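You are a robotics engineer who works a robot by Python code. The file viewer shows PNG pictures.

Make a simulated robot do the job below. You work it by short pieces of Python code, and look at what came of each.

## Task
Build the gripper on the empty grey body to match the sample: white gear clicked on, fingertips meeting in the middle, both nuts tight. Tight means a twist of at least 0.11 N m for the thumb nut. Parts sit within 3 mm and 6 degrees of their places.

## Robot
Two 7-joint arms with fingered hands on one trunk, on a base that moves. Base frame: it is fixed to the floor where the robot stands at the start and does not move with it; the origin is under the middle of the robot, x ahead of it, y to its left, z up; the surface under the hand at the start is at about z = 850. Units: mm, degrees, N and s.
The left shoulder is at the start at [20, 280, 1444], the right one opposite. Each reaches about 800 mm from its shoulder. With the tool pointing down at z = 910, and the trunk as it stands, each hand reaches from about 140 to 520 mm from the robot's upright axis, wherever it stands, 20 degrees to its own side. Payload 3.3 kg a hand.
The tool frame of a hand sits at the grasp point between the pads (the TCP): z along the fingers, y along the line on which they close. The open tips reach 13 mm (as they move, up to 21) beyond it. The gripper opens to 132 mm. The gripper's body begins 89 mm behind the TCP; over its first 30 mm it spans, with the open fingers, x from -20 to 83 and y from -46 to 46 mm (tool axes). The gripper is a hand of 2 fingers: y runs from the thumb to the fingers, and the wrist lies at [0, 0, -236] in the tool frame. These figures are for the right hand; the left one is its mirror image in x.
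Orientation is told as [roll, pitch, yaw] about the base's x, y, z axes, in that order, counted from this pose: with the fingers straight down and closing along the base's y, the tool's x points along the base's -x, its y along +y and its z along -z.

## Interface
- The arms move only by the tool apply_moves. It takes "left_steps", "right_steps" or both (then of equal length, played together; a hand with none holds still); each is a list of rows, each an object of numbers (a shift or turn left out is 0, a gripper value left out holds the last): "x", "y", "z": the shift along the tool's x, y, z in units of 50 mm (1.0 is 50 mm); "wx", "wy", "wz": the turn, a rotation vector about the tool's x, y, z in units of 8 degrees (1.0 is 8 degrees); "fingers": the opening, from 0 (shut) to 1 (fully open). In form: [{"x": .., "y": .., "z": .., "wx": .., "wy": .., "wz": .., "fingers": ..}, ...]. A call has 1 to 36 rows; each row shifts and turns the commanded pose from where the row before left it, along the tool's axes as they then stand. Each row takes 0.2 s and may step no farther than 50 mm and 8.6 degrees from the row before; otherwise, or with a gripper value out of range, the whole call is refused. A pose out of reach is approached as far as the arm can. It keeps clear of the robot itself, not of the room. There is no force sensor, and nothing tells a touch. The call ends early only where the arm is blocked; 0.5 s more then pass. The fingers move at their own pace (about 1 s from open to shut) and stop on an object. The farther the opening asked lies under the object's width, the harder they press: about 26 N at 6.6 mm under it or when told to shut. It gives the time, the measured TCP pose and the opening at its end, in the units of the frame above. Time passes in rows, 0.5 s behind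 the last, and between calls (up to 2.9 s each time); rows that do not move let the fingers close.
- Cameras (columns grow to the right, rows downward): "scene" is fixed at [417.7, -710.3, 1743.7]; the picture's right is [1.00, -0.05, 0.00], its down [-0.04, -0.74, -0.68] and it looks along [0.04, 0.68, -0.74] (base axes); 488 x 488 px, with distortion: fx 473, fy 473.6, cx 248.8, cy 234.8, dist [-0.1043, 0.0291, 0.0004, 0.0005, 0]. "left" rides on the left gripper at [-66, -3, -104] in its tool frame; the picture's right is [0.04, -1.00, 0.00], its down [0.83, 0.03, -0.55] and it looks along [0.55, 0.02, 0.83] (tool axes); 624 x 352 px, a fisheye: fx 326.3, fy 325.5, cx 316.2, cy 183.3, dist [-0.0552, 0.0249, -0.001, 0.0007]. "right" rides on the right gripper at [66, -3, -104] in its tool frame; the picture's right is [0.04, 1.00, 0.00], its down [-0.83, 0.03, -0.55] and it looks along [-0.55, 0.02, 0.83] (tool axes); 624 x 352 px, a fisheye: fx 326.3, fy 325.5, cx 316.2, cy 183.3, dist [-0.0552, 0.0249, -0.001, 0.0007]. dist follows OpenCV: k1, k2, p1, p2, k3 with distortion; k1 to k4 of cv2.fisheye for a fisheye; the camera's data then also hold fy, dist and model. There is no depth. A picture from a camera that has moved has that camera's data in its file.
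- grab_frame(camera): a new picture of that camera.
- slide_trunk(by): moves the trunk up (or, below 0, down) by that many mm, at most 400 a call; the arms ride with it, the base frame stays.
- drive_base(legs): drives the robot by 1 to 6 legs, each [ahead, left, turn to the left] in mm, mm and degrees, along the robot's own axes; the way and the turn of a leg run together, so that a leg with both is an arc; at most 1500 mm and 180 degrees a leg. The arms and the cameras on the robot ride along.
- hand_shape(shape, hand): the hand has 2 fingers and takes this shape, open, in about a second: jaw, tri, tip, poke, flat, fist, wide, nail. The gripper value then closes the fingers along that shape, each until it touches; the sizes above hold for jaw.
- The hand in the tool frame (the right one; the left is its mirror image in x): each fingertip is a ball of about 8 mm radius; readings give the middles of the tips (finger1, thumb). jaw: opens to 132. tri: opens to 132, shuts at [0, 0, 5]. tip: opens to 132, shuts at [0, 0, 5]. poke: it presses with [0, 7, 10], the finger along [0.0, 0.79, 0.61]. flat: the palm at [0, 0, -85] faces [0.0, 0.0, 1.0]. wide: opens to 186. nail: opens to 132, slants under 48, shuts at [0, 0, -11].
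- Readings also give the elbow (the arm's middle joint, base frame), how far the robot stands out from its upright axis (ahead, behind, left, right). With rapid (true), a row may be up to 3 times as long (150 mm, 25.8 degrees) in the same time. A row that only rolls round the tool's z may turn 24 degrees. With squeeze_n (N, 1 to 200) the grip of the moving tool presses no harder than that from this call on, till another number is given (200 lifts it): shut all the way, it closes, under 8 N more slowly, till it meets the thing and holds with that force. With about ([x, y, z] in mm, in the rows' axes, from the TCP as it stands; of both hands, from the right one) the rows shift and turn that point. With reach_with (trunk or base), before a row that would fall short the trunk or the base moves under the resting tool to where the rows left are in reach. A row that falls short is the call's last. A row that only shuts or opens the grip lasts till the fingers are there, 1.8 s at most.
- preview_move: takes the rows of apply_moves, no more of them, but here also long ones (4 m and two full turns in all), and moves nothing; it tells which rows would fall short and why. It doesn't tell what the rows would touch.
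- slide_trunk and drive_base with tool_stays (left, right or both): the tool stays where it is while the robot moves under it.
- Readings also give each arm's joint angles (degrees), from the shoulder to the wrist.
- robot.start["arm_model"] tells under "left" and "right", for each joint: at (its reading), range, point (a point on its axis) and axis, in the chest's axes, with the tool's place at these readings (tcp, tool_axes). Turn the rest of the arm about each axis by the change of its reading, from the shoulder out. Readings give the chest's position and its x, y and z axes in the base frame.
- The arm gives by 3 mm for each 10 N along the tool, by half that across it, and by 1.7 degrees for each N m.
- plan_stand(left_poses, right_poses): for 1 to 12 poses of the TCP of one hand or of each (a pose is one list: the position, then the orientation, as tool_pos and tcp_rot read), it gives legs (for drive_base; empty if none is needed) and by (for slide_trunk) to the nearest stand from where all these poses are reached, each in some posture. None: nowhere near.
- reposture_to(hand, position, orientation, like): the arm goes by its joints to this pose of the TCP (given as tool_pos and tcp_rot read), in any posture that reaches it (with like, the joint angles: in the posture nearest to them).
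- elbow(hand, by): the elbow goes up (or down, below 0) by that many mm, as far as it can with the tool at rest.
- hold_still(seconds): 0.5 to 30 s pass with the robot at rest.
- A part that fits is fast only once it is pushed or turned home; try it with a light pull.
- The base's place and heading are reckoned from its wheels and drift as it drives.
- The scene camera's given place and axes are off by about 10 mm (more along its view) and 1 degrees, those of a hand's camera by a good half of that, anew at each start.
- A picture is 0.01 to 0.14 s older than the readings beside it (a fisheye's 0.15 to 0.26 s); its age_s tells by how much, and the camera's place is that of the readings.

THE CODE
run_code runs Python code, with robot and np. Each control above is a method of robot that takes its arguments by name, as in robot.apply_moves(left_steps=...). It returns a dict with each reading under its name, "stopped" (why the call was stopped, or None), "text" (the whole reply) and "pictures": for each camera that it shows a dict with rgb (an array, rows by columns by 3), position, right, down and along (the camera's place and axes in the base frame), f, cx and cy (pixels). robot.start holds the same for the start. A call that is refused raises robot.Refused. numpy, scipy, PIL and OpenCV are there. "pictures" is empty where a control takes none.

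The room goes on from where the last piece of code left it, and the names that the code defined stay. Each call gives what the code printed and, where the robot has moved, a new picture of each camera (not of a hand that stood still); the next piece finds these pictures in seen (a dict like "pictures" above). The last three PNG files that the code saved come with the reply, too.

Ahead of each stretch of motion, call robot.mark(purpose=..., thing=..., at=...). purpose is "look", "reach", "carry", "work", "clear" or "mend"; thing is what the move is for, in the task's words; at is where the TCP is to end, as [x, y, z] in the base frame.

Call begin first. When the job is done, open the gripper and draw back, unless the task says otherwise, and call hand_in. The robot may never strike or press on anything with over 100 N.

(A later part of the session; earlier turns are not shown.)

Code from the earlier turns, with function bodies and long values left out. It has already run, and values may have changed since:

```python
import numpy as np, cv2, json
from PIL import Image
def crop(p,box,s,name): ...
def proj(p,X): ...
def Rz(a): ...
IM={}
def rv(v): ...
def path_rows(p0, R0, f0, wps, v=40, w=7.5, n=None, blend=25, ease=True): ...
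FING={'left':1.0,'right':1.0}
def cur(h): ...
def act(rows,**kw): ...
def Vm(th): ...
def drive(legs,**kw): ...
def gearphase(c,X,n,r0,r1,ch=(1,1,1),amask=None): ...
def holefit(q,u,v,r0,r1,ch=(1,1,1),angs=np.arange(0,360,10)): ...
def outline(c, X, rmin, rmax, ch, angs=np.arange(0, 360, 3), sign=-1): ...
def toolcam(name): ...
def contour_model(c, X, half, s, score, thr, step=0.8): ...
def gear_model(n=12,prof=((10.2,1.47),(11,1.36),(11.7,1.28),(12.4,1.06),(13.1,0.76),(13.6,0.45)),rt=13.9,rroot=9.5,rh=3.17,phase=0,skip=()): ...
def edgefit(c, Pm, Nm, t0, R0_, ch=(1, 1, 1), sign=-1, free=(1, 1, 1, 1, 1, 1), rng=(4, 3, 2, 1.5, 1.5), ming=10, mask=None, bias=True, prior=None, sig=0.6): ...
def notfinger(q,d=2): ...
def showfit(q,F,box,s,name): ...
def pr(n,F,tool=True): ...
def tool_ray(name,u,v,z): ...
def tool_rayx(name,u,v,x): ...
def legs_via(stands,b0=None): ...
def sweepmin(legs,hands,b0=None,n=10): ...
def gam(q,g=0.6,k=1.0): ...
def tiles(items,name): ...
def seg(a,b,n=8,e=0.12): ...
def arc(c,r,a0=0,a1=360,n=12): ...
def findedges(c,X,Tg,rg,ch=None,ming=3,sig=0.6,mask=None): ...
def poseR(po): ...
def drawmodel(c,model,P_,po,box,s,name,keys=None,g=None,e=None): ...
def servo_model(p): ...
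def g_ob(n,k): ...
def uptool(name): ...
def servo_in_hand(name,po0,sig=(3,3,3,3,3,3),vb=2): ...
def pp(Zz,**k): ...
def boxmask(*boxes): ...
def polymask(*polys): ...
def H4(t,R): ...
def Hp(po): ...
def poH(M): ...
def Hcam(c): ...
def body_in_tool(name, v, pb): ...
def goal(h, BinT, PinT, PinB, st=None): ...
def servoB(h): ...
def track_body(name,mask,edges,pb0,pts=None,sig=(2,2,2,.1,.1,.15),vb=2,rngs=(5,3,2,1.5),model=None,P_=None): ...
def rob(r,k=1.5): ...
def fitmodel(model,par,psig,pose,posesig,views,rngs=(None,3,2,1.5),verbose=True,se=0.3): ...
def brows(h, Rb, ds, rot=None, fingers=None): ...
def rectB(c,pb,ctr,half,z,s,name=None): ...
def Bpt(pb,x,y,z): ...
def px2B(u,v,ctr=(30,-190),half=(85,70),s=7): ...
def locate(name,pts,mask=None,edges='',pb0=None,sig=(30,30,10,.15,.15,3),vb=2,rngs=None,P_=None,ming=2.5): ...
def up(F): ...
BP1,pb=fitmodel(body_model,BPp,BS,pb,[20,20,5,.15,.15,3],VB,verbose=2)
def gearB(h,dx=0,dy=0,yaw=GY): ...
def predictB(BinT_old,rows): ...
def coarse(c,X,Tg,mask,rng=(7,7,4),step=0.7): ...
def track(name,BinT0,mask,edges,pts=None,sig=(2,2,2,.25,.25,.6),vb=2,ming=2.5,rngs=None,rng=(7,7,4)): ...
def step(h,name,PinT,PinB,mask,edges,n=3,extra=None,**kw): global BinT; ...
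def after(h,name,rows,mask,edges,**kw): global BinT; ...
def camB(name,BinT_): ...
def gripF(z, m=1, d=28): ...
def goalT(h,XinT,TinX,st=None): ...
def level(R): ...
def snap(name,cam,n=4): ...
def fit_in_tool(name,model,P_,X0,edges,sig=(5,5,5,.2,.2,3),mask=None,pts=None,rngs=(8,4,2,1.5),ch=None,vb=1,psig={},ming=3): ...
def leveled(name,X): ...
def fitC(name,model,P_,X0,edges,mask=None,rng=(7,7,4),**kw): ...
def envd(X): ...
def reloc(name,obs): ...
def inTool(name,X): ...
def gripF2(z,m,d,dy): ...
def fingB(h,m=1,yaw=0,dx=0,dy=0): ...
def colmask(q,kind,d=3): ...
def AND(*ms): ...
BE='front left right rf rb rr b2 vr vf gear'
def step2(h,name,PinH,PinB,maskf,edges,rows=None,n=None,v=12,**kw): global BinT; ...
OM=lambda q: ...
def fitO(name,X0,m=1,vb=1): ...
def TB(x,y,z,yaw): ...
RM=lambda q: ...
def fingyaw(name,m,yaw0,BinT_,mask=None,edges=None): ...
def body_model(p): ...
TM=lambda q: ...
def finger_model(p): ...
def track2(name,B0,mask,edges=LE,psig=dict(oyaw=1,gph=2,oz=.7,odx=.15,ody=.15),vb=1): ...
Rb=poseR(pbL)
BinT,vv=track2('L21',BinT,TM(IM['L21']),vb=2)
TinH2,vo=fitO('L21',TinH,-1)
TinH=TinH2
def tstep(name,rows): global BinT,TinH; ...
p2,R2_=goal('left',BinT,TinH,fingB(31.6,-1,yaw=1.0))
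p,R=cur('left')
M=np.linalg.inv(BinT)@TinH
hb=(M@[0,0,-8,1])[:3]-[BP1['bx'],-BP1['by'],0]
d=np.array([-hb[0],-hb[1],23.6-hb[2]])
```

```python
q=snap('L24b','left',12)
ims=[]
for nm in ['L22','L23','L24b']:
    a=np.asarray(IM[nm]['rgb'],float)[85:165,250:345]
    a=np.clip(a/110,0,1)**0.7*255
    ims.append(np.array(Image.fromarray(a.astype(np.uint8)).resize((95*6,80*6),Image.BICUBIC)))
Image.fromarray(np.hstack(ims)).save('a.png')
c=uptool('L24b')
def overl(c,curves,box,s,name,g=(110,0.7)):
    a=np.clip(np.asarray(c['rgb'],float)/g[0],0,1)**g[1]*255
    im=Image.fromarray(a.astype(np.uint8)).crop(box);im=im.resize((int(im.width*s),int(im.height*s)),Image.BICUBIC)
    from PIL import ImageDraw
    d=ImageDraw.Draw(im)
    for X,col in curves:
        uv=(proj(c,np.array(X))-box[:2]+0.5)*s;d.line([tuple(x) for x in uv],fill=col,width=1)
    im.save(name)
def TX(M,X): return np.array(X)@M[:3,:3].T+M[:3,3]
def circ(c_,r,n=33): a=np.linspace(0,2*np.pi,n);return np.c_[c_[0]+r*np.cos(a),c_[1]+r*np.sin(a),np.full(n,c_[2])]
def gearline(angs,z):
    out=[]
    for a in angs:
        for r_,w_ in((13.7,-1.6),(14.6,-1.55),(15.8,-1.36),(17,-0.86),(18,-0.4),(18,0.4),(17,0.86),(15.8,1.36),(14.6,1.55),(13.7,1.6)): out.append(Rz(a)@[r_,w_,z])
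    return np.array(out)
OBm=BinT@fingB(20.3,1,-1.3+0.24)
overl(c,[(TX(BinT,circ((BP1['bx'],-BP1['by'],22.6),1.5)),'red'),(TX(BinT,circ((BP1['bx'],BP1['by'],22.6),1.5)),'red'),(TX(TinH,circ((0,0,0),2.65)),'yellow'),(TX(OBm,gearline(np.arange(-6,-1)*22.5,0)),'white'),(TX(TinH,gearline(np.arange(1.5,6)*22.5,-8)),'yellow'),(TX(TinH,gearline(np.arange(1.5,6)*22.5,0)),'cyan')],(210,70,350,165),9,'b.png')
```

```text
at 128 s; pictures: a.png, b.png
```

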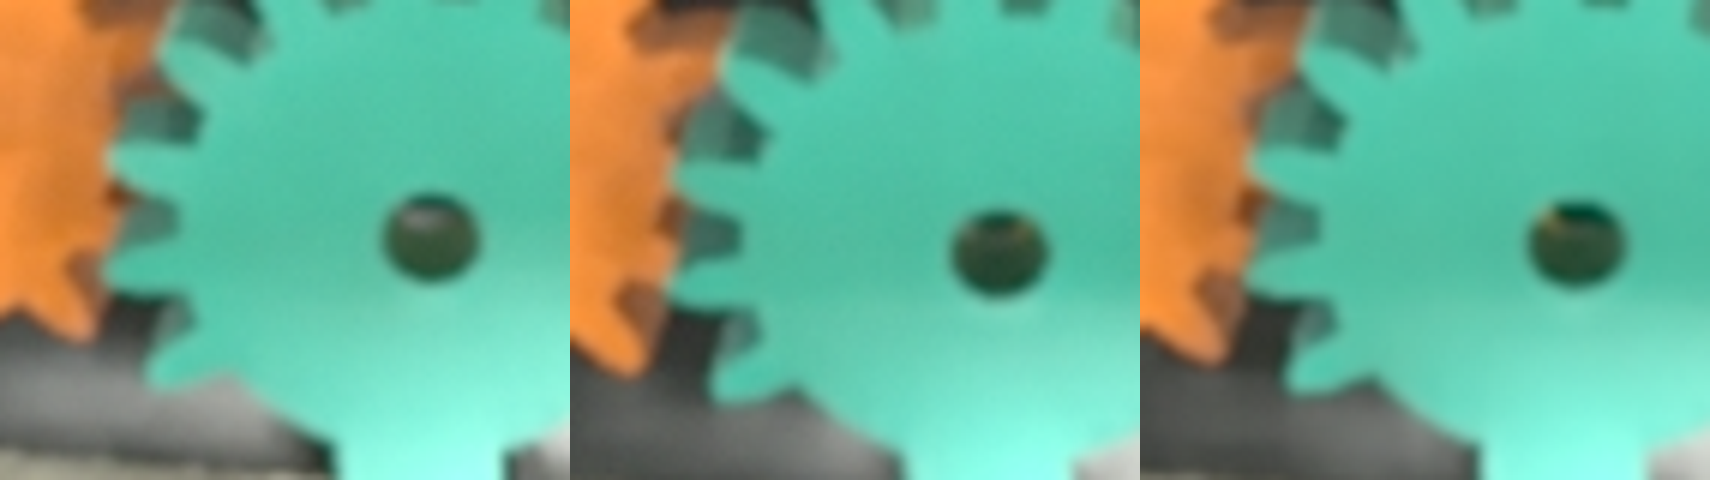

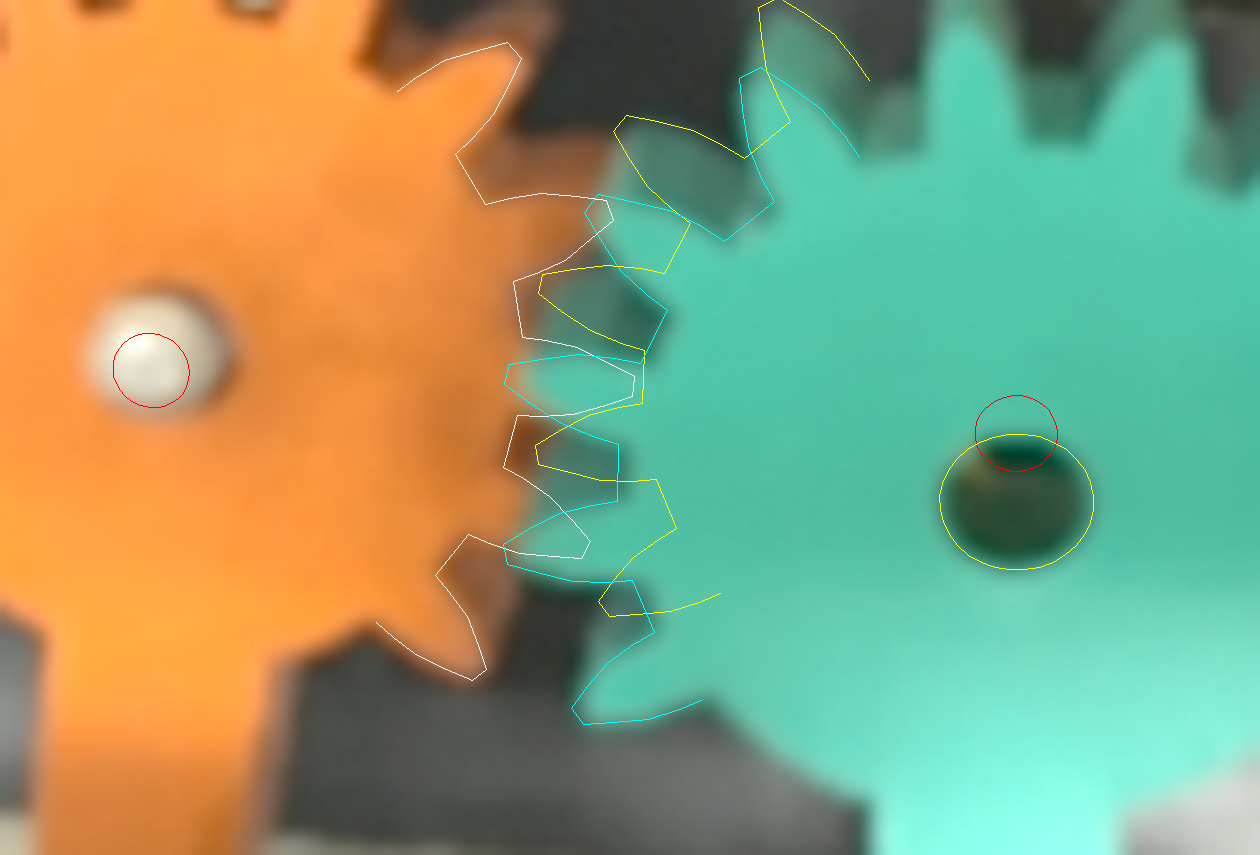

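```python
p2,R2_=goal('left',BinT,TinH,fingB(27.0,-1,yaw=1.1,dx=0.45,dy=-0.15));p,R=cur('left');print(Rb.T@(p2-p))
tstep('L25',path_rows(p,R,FING['left'],[(p2,R2_,None)],n=4,ease=False)[0]+[{}]*3)
```

```text
[-0.5  -0.47 -0.23]
t 129.4 stopped None base [153.2, -403.9, -3.1] chest [160.7, -408.0, 1265.2]
left [561.7, -351.7, 904.1] [1.6, 3.4, 29.7] w 3.0 tips [[-0.1, 9.5, -10.7], [-0.3, -11.3, -10.9]] q [97.9, -3.7, -119.3, 72.6, -63.5, 19.1, -69.2] el [476.8, -184.5, 1291.1]
{'gph': (-4.79, 0.2), 'oyaw': (-1.34, 0.17), 'odx': (0.09, 0.1), 'ody': (-0.14, 0.09), 'oz': (20.3, 0.23)}
pose [ 59.24   8.13 -11.19  -0.88  -3.9   -8.88] sd [0.08 0.05 0.16 0.12 0.15 0.13] cost 58.1
error [-0.09  0.43 -0.27  0.03  0.21  0.34]
inliers 121 in hand [27.43 -2.49 15.46 -0.71 -7.04 -7.43] 
in body [-27.91 -15.84  28.37   0.28  -3.16   1.4 ] hole bottom - pin [ 0.74  0.32 20.38]
at 129 s; pictures: scene, left, a.png
```

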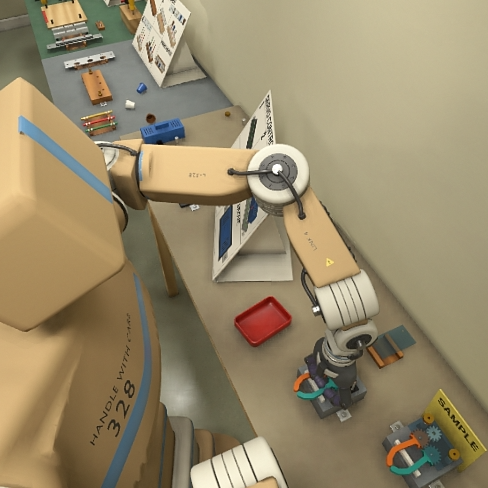

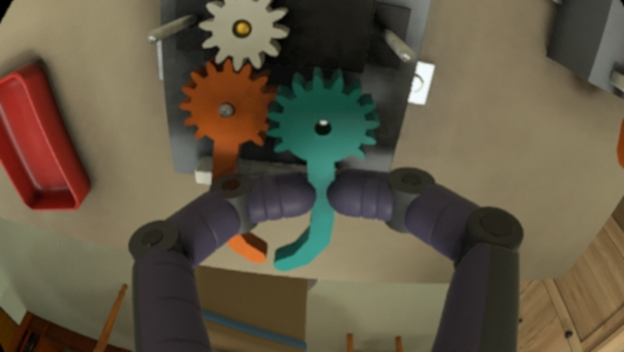

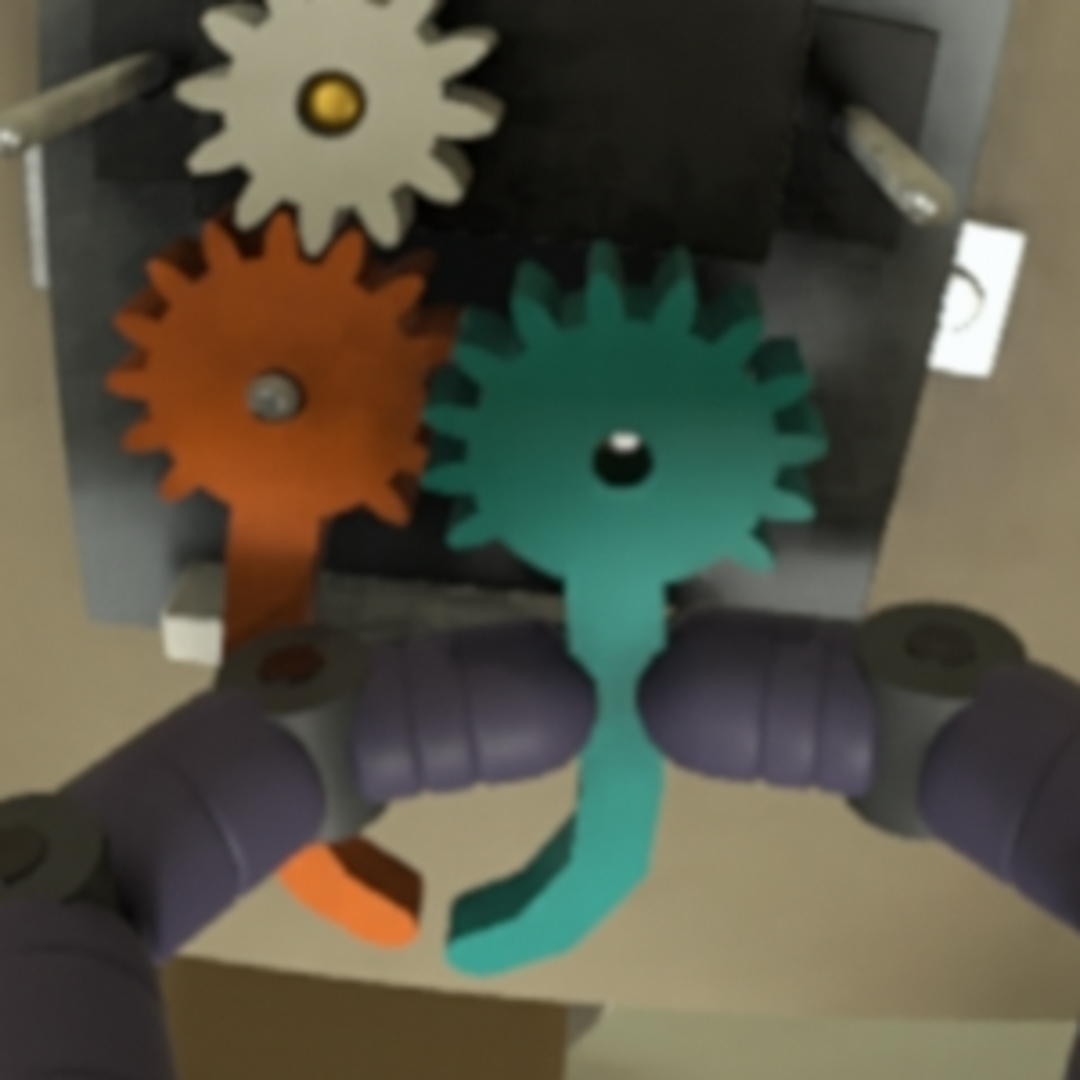

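```python
tstep('L26',brows('left',Rb,[(0.4,-0.2,0),(0.35,-0.15,0)])+[{}]*3)
```

```text
t 130.5 stopped None base [153.2, -403.9, -3.1] chest [160.9, -407.4, 1265.7]
left [563.4, -352.2, 904.4] [1.6, 3.5, 29.7] w 3.0 tips [[-0.1, 9.5, -10.7], [0.7, -10.7, -12.3]] q [98.0, -3.8, -119.4, 72.2, -63.5, 19.4, -69.4] el [476.8, -184.5, 1291.1]
{'gph': (-4.8, 0.2), 'oyaw': (-1.34, 0.17), 'odx': (0.1, 0.1), 'ody': (-0.12, 0.09), 'oz': (20.26, 0.23)}
pose [ 58.98   8.62 -11.6   -0.83  -3.91  -8.89] sd [0.08 0.05 0.16 0.12 0.15 0.13] cost 56.8
error [-0.38 -0.08  0.41 -0.05  0.02  0.01]
inliers 119 in hand [27.44 -2.29 15.15 -1.42 -6.37 -7.33] 
in body [-27.58 -16.07  28.47  -0.48  -2.48   1.51] hole bottom - pin [ 0.97 -0.01 20.48]
at 131 s; pictures: scene, a.png
```

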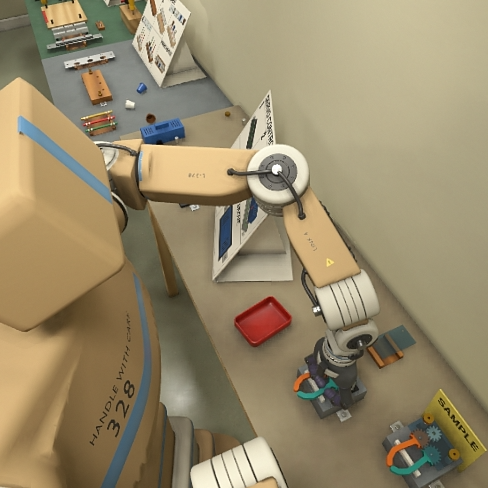

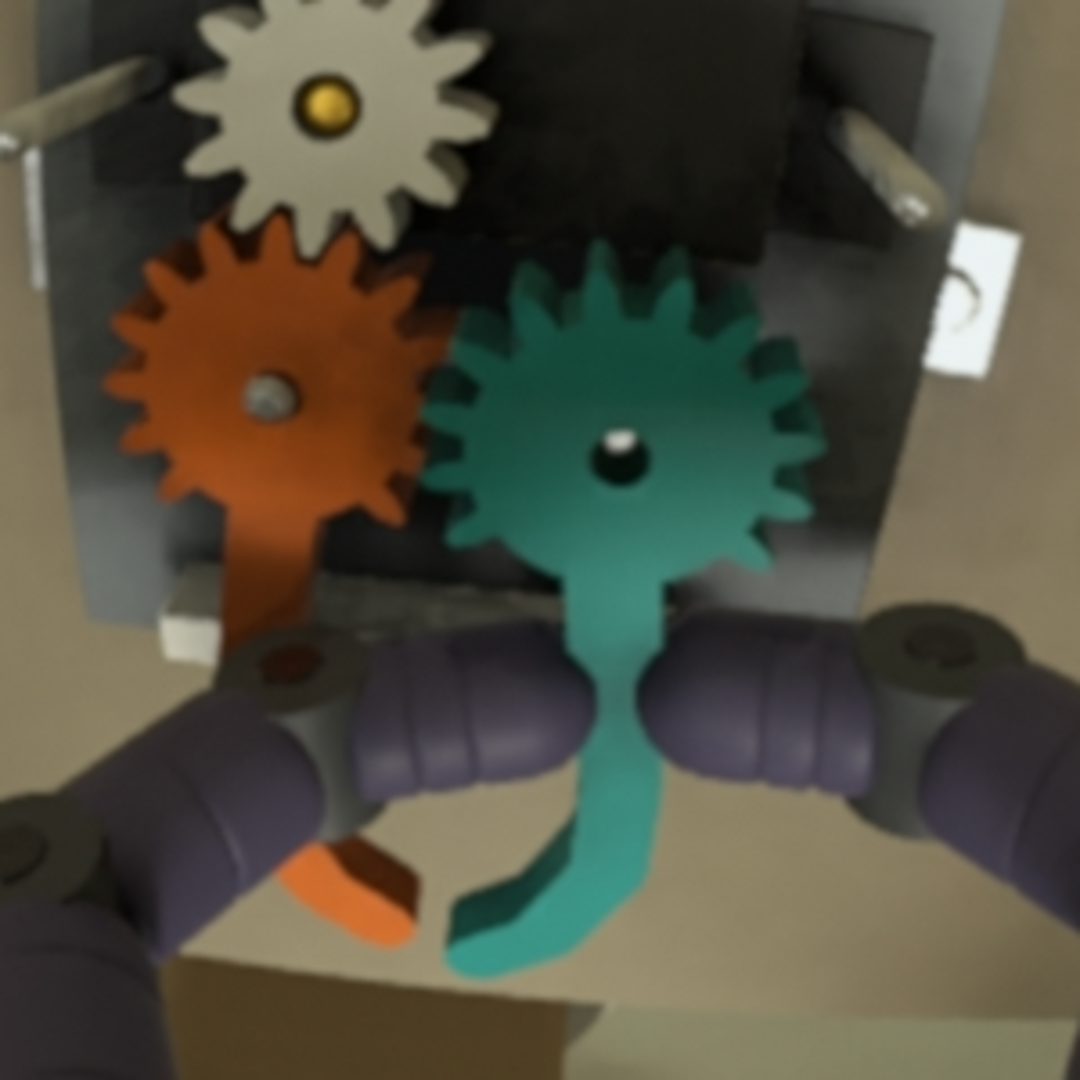

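```python
q=snap('L26b','left',16);c=uptool('L26b')
OBm=BinT@fingB(20.3,1,-1.34+0.24,dx=.1,dy=-.12)
overl(c,[(TX(BinT,circ((BP1['bx'],-BP1['by'],22.6),1.5)),'red'),(TX(BinT,circ((BP1['bx'],BP1['by'],22.6),1.5)),'red'),(TX(TinH,circ((0,0,0),2.65)),'yellow'),(TX(OBm,gearline(np.arange(-6,-1)*22.5,0)),'white'),(TX(TinH,gearline(np.arange(1.5,6)*22.5,-8)),'yellow'),(TX(TinH,gearline(np.arange(1.5,6)*22.5,0)),'cyan')],(210,70,350,165),9,'a.png',g=(200,0.8))
overl(c,[],(250,75,310,160),12,'b.png',g=(120,0.8))
# pins in the right camera's picture R39
B39,v39=track('R39',Hp(np.array([-59.16,8.43,1.65,-0.01,-11.35,-172.7])),OM(IM['R39']),BE,vb=0)
cv=[]
for sy in(1,-1):
    for z,r_ in((22.6,1.5),(21.6,2.5),(11.8,5.5)): cv.append((TX(B39,circ((BP1['bx'],sy*BP1['by'],z),r_)),'red'))
overl(uptool('R39'),cv,(280,70,460,170),7,'c.png',g=(255,1))
```

```text
at 131 s; pictures: a.png, b.png, c.png
```

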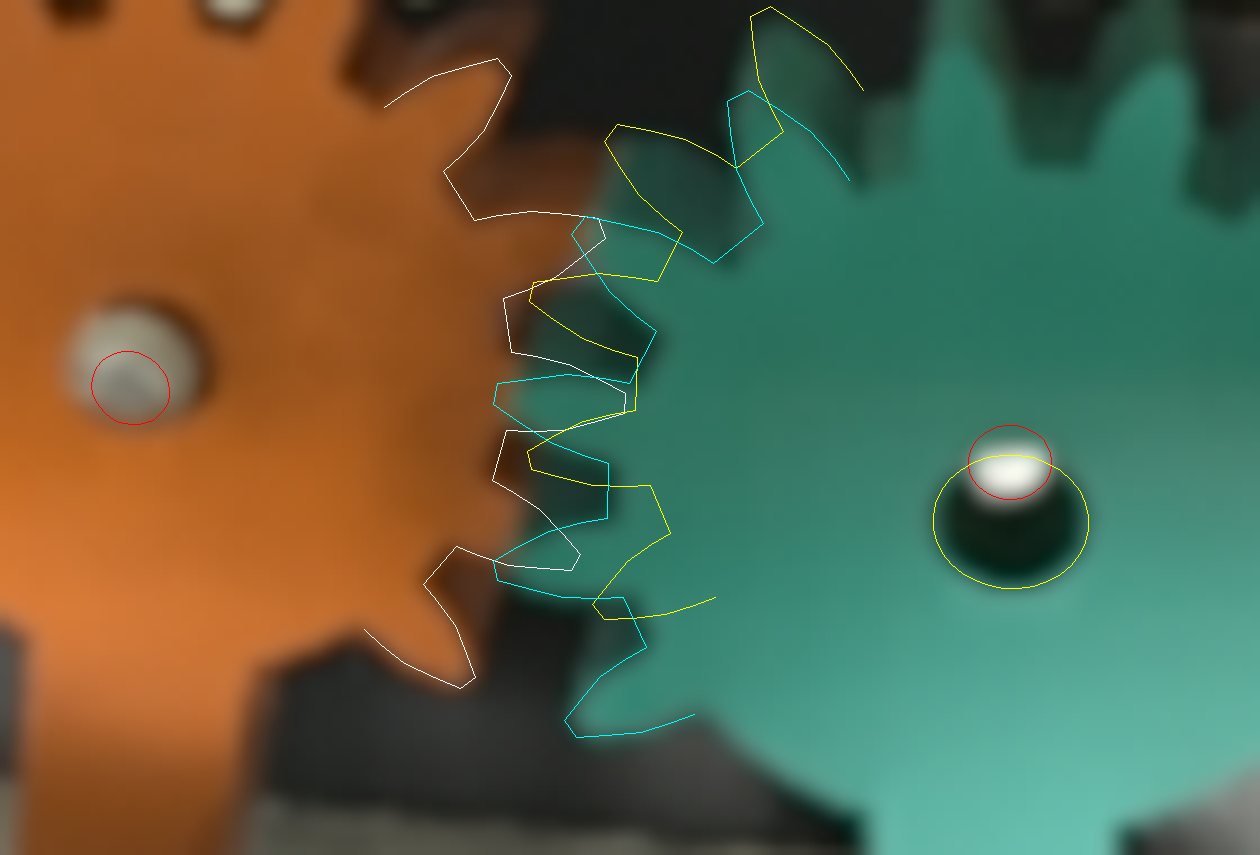

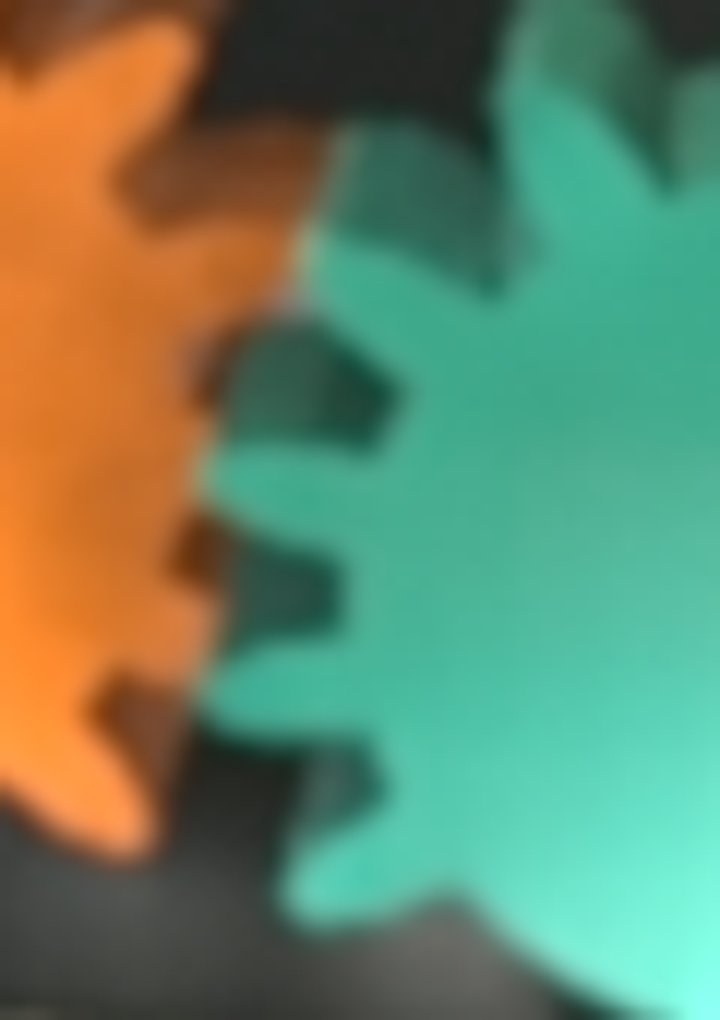

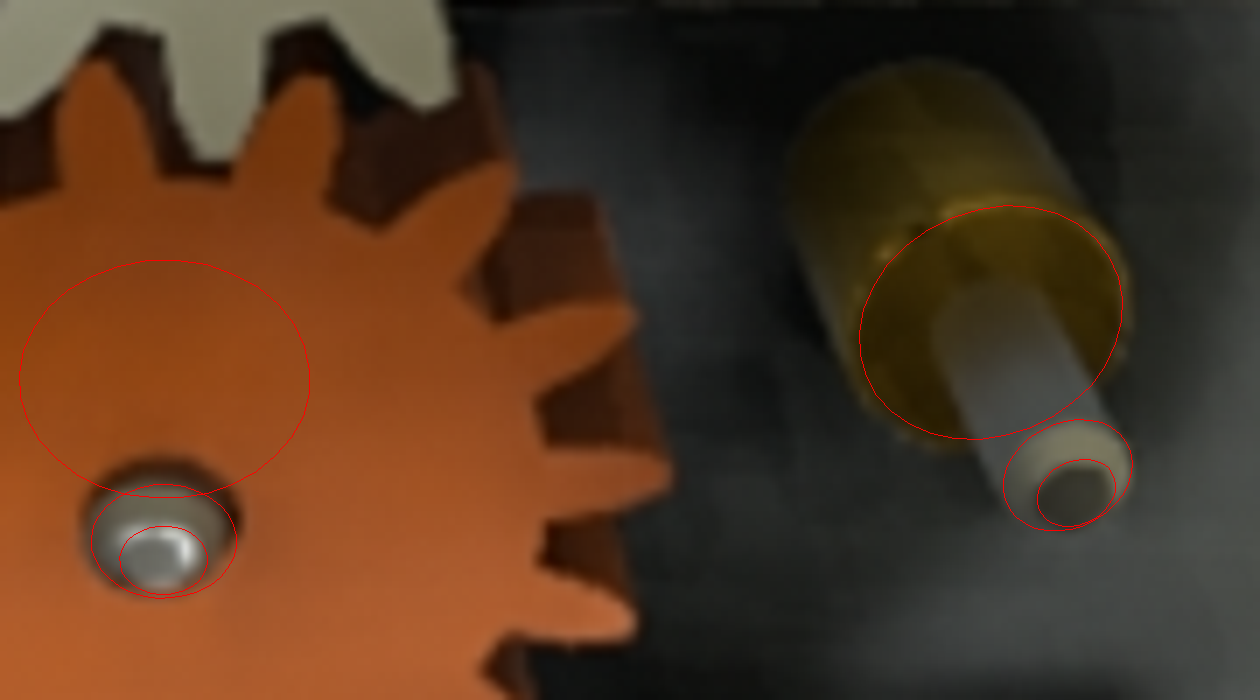

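```python
tstep('L27',brows('left',Rb,[(-0.4,0,-0.1),(-0.35,0,-0.1),(-0.3,0,-0.1)])+[{}]*3)
```

```text
t 131.8 stopped None base [153.2, -403.8, -3.1] chest [161.3, -407.2, 1265.7]
left [563.8, -352.9, 904.0] [1.7, 3.3, 29.7] w 3.5 tips [[-0.1, 9.5, -10.7], [0.7, -10.7, -12.3]] q [97.8, -3.8, -119.4, 72.3, -63.5, 19.2, -69.3] el [475.6, -189.6, 1290.4]
{'gph': (-4.64, 0.2), 'oyaw': (-1.22, 0.17), 'odx': (0.09, 0.1), 'ody': (-0.16, 0.09), 'oz': (20.27, 0.23)}
pose [ 59.08   8.67 -10.47  -0.91  -3.75  -9.03] sd [0.08 0.05 0.16 0.12 0.16 0.14] cost 58.6
error [ 0.85 -0.15 -0.93  0.09 -0.17  0.13]
inliers 124 in hand [27.49 -2.24 15.48 -1.32 -6.82 -7.23] 
in body [-27.73 -16.16  27.57  -0.3   -3.1    1.74] hole bottom - pin [ 0.91 -0.08 19.58]
at 132 s; pictures: scene, a.png
```

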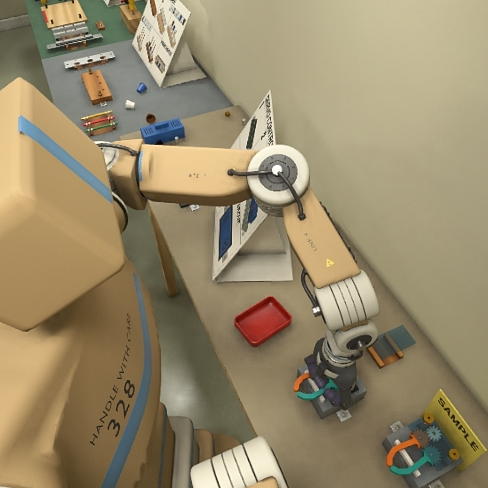

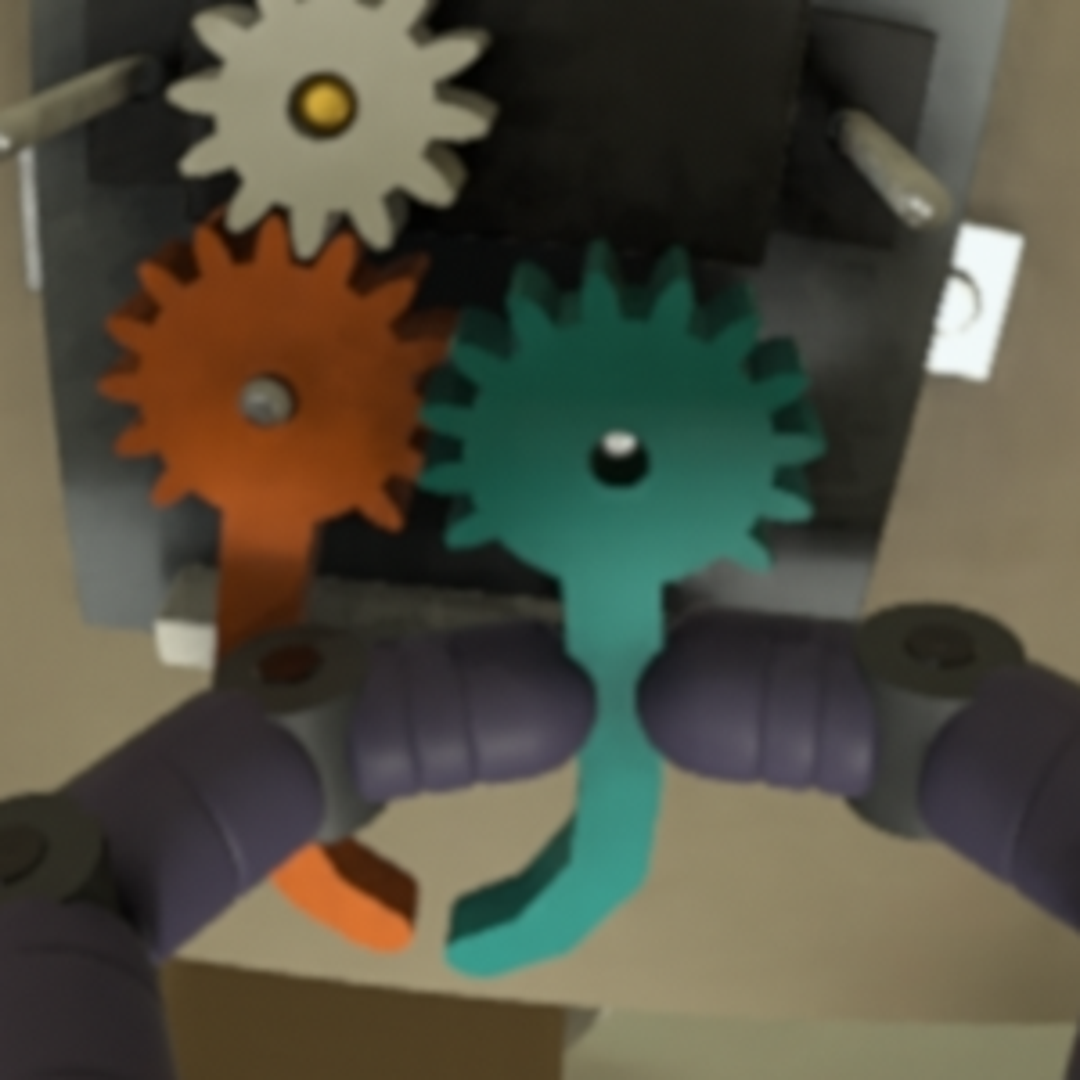

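```python
tstep('L28',brows('left',Rb,[(0.35,0.05,-0.3,0,0.7,0),(0.25,0,-0.8,0,0.7,0),(0,0,-0.9)])+[{}]*3)
```

```text
t 133.1 stopped None base [153.2, -403.9, -3.1] chest [161.2, -407.4, 1265.7]
left [562.0, -352.4, 901.7] [1.9, 4.9, 29.8] w 3.4 tips [[-0.1, 9.5, -10.7], [0.7, -10.7, -12.3]] q [97.3, -4.0, -119.9, 70.5, -63.4, 21.1, -70.7] el [479.9, -187.3, 1287.4]
{'gph': (-4.65, 0.2), 'oyaw': (-1.19, 0.17), 'odx': (0.09, 0.1), 'ody': (-0.17, 0.09), 'oz': (20.27, 0.22)}
pose [59.36  8.28 -7.3  -1.01 -5.29 -9.06] sd [0.08 0.05 0.16 0.12 0.15 0.14] cost 59.6
error [-0.79  0.26  0.28  0.12  0.13  0.05]
inliers 117 in hand [27.47 -2.43 15.35 -1.2  -6.63 -7.58] 
in body [-27.6  -16.04  25.02  -0.05  -1.37   1.44] hole bottom - pin [ 0.79  0.07 17.02]
at 133 s; pictures: scene, a.png
```

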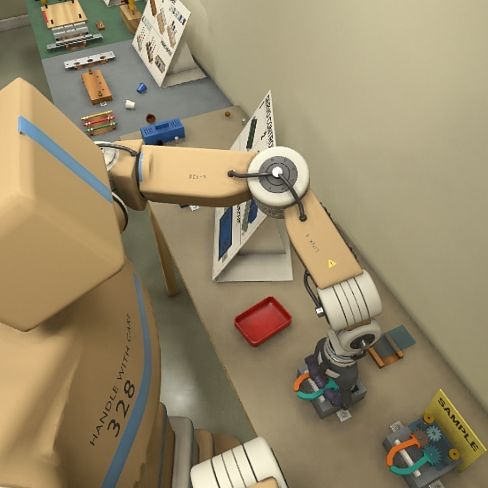

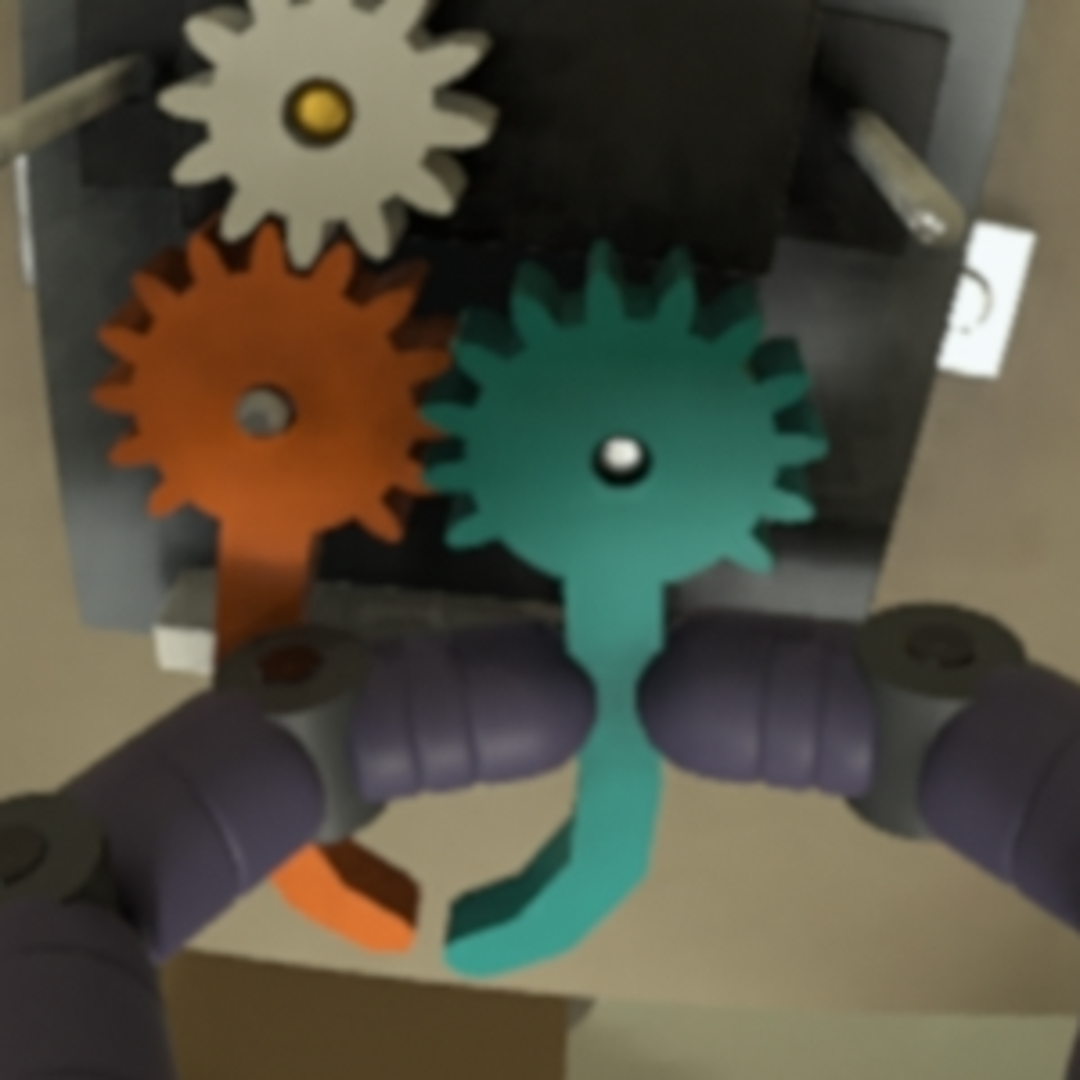

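```python
M=np.linalg.inv(BinT)@TinH;pin=M[:3,3].copy()
M2=H4(pin+[0.25,0,-2.8],np.eye(3))@H4([0,0,0],Rz(-2.0))@H4(-pin,np.eye(3))@M
p2,R2_=goal('left',BinT,TinH,M2);p,R=cur('left');print(Rb.T@(p2-p))
tstep('L29',path_rows(p,R,FING['left'],[(p2,R2_,None)],n=3,ease=False)[0]+[{}]*3)
```

```text
[ 0.21  1.   -2.8 ]
t 134.4 stopped None base [153.2, -403.9, -3.1] chest [160.9, -407.5, 1265.7]
left [561.4, -351.9, 901.0] [2.5, 4.8, 27.9] w 3.5 tips [[-0.1, 9.5, -10.7], [0.7, -10.7, -12.3]] q [97.4, -4.7, -120.7, 69.6, -63.4, 22.0, -72.7] el [474.5, -192.7, 1286.8]
{'gph': (-4.47, 0.2), 'oyaw': (-1.71, 0.17), 'odx': (0.36, 0.1), 'ody': (0.17, 0.09), 'oz': (20.17, 0.21)}
pose [59.    9.28 -6.83 -1.83 -5.33 -7.35] sd [0.07 0.06 0.16 0.11 0.15 0.14] cost 76.0
error [-0.24 -0.39  2.12  0.66  0.08  0.29]
inliers 124 in hand [27.61 -2.37 15.38 -1.06 -6.51 -7.4 ] 
in body [-27.45 -16.36  24.36   0.77  -1.18  -0.09] hole bottom - pin [ 0.91 -0.14 16.36]
at 134 s; pictures: scene, a.png
```

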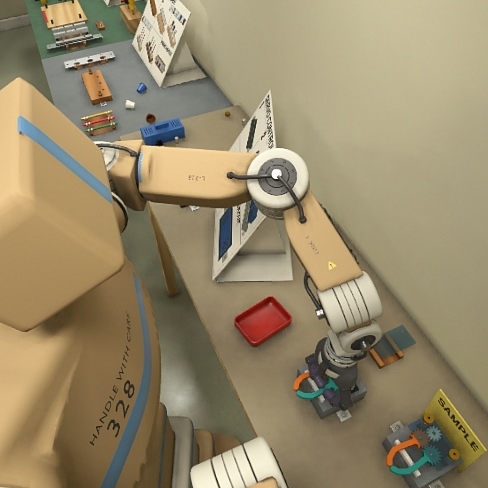

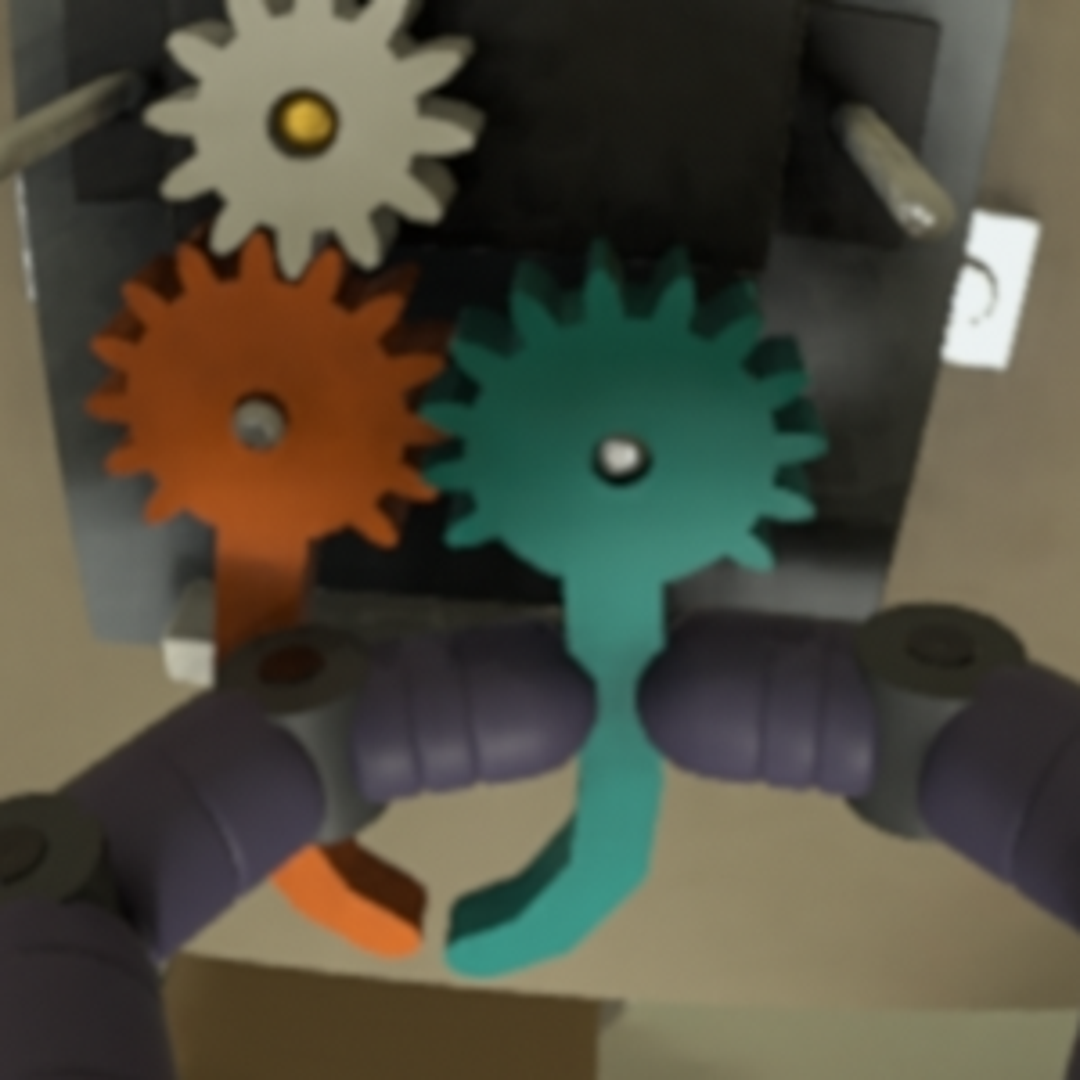

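```python
p,R=cur('left');G=p+R@[0,0,-11]
def rotab(p,R,G,vec,sh=(0,0,0)):
    Q=rv(np.array(vec,float));return G+Q@(p-G)+np.array(sh,float),Q@R
pa,Ra=rotab(p,R,G,Rb@[2.5,0,0],[0,0,2.0]);pb_,Rb2=rotab(p,R,G,Rb@[5,0,0],[0,0,2.0])
robot.mark(purpose='clear',thing='teal finger',at=list(p+[0,0,55]))
r1=path_rows(p,R,0,[(pa,Ra,None)],n=1,ease=False)[0];r2=path_rows(pa,Ra,0,[(pb_,Rb2,None)],n=1,ease=False)[0];r2[0]['fingers']=0.115
r3=path_rows(pb_,Rb2,0.115,[(pb_+[0,0,16],Rb2,None),(p+Rb@[4,4,52],level(R),None)],v=18)[0]
rows=r1+r2+[{},{}]+r3+[{}]*3
B0=predictB(BinT,rows)
r=act({'left':rows});q=snap('L30','left',8)
crop(q,(150,0,450,300),3.6,'a.png')
```

```text
t 136.9 stopped None base [153.2, -403.9, -3.1] chest [160.9, -407.4, 1265.6]
left [565.7, -346.6, 951.4] [-0.3, 0.1, 27.7] w 14.0 tips [[-0.8, 15.5, -11.6], [0.3, -16.0, -11.2]] q [104.5, 0.2, -115.2, 82.4, -66.3, 16.7, -66.6] el [474.1, -168.2, 1324.4]
at 137 s; pictures: scene, left, a.png
```

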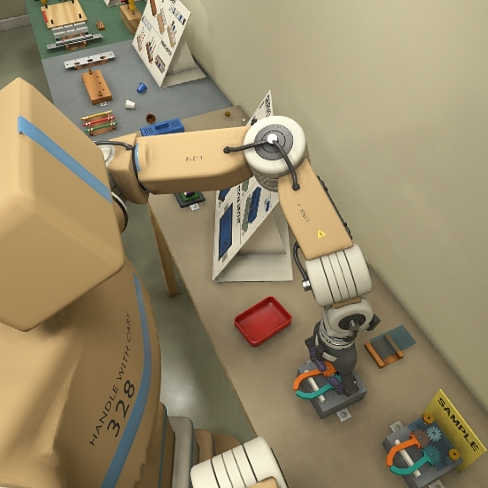

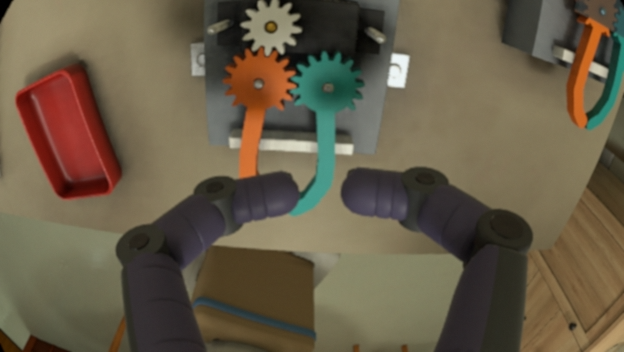

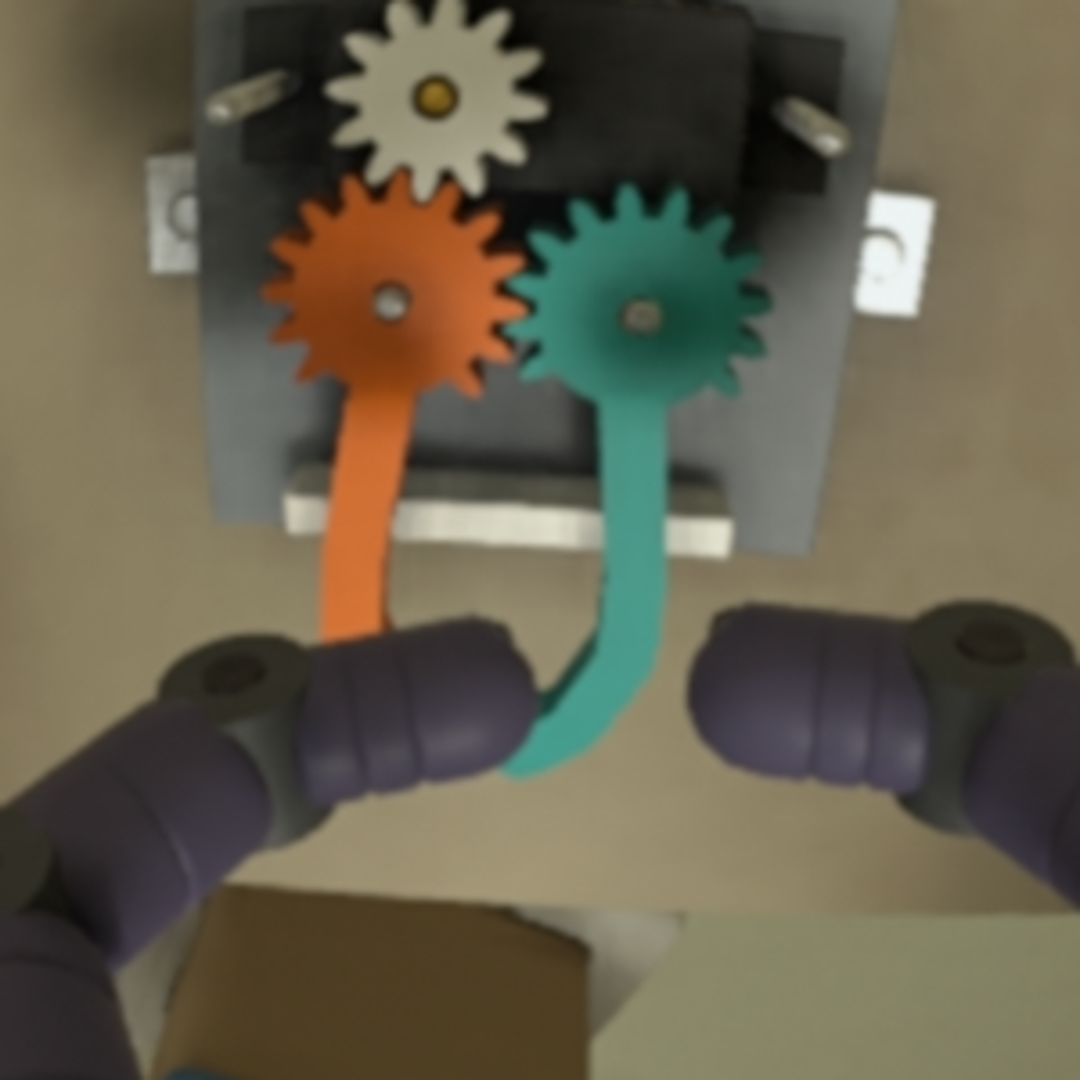

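```python
LM2=AND(polymask([(0,352),(110,230),(195,175),(300,168),(345,165),(440,165),(540,220),(540,352)]),colmask(q,'teal'))
BinT,vv=track2('L30',B0,LM2,edges='front left right rf rb rr gear ot oa ob',vb=2)
X,vo=fitO('L30',BinT@fingB(20.3,-1,0),-1)
X2,vo2=fitO('L30',BinT@fingB(20.3,1,-1.7),1)
TB_,_=fingyaw('L30',-1,0,BinT);OB,_=fingyaw('L30',1,-1.7,BinT)
c=uptool('L30');cv=[(TX(BinT,circ((BP1['bx'],s*BP1['by'],22.6),1.5)),'red') for s in(1,-1)]
overl(c,cv,(215,40,375,130),8,'a.png',g=(220,.9))
print('TCP in body',poH(np.linalg.inv(BinT)))
```

```text
{'gph': (-4.88, 0.22), 'oyaw': (-2.22, 0.15), 'odx': (0.25, 0.11), 'ody': (0.14, 0.08), 'oz': (20.17, 0.37)}
L30 [-0. -0. -0. -0.  0. -0.] {'front': (2, 0.49), 'left': (9, 0.54), 'right': (9, -0.55), 'rf': (7, -0.28), 'rb': (7, 0.2), 'rr': (3, 0.26), 'gear': (69, -0.55), 'ot': (65, 0.1), 'oa': (8, -0.57), 'ob': (8, 0.28)}
pose [ 53.63   6.39 -60.63   0.55  -0.16  -7.59] sd [0.08 0.06 0.24 0.13 0.16 0.1 ] cost 100.2
inliers 112 in hand [ 24.54  -5.79 -37.31   0.66  -1.43  -7.91] 
in body [-27.16 -15.7   23.55   0.11  -1.28  -0.3 ] hole bottom - pin [ 1.23  0.43 15.55]
inliers 108 in hand [ 28.5   25.67 -38.5    0.61  -0.49 -10.  ] 
in body [-27.39  16.    22.06   0.06  -0.36  -2.4 ] hole bottom - pin [ 0.87 -0.11 14.06]
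finger -1 [-27.72 -15.85  21.64  -0.06  -0.3   -0.37] tip [-100.8    -4.18   21.25] inner edge y 0.3711566572954643 125
finger 1 [-27.58  16.09  21.41   0.03  -0.01  -2.35] tip [-101.13    7.9    21.39] inner edge y 3.3542925244807043 121
TCP in body [-52.14 -12.84  60.9   -0.52   0.23   7.59]
at 137 s; pictures: a.png
```

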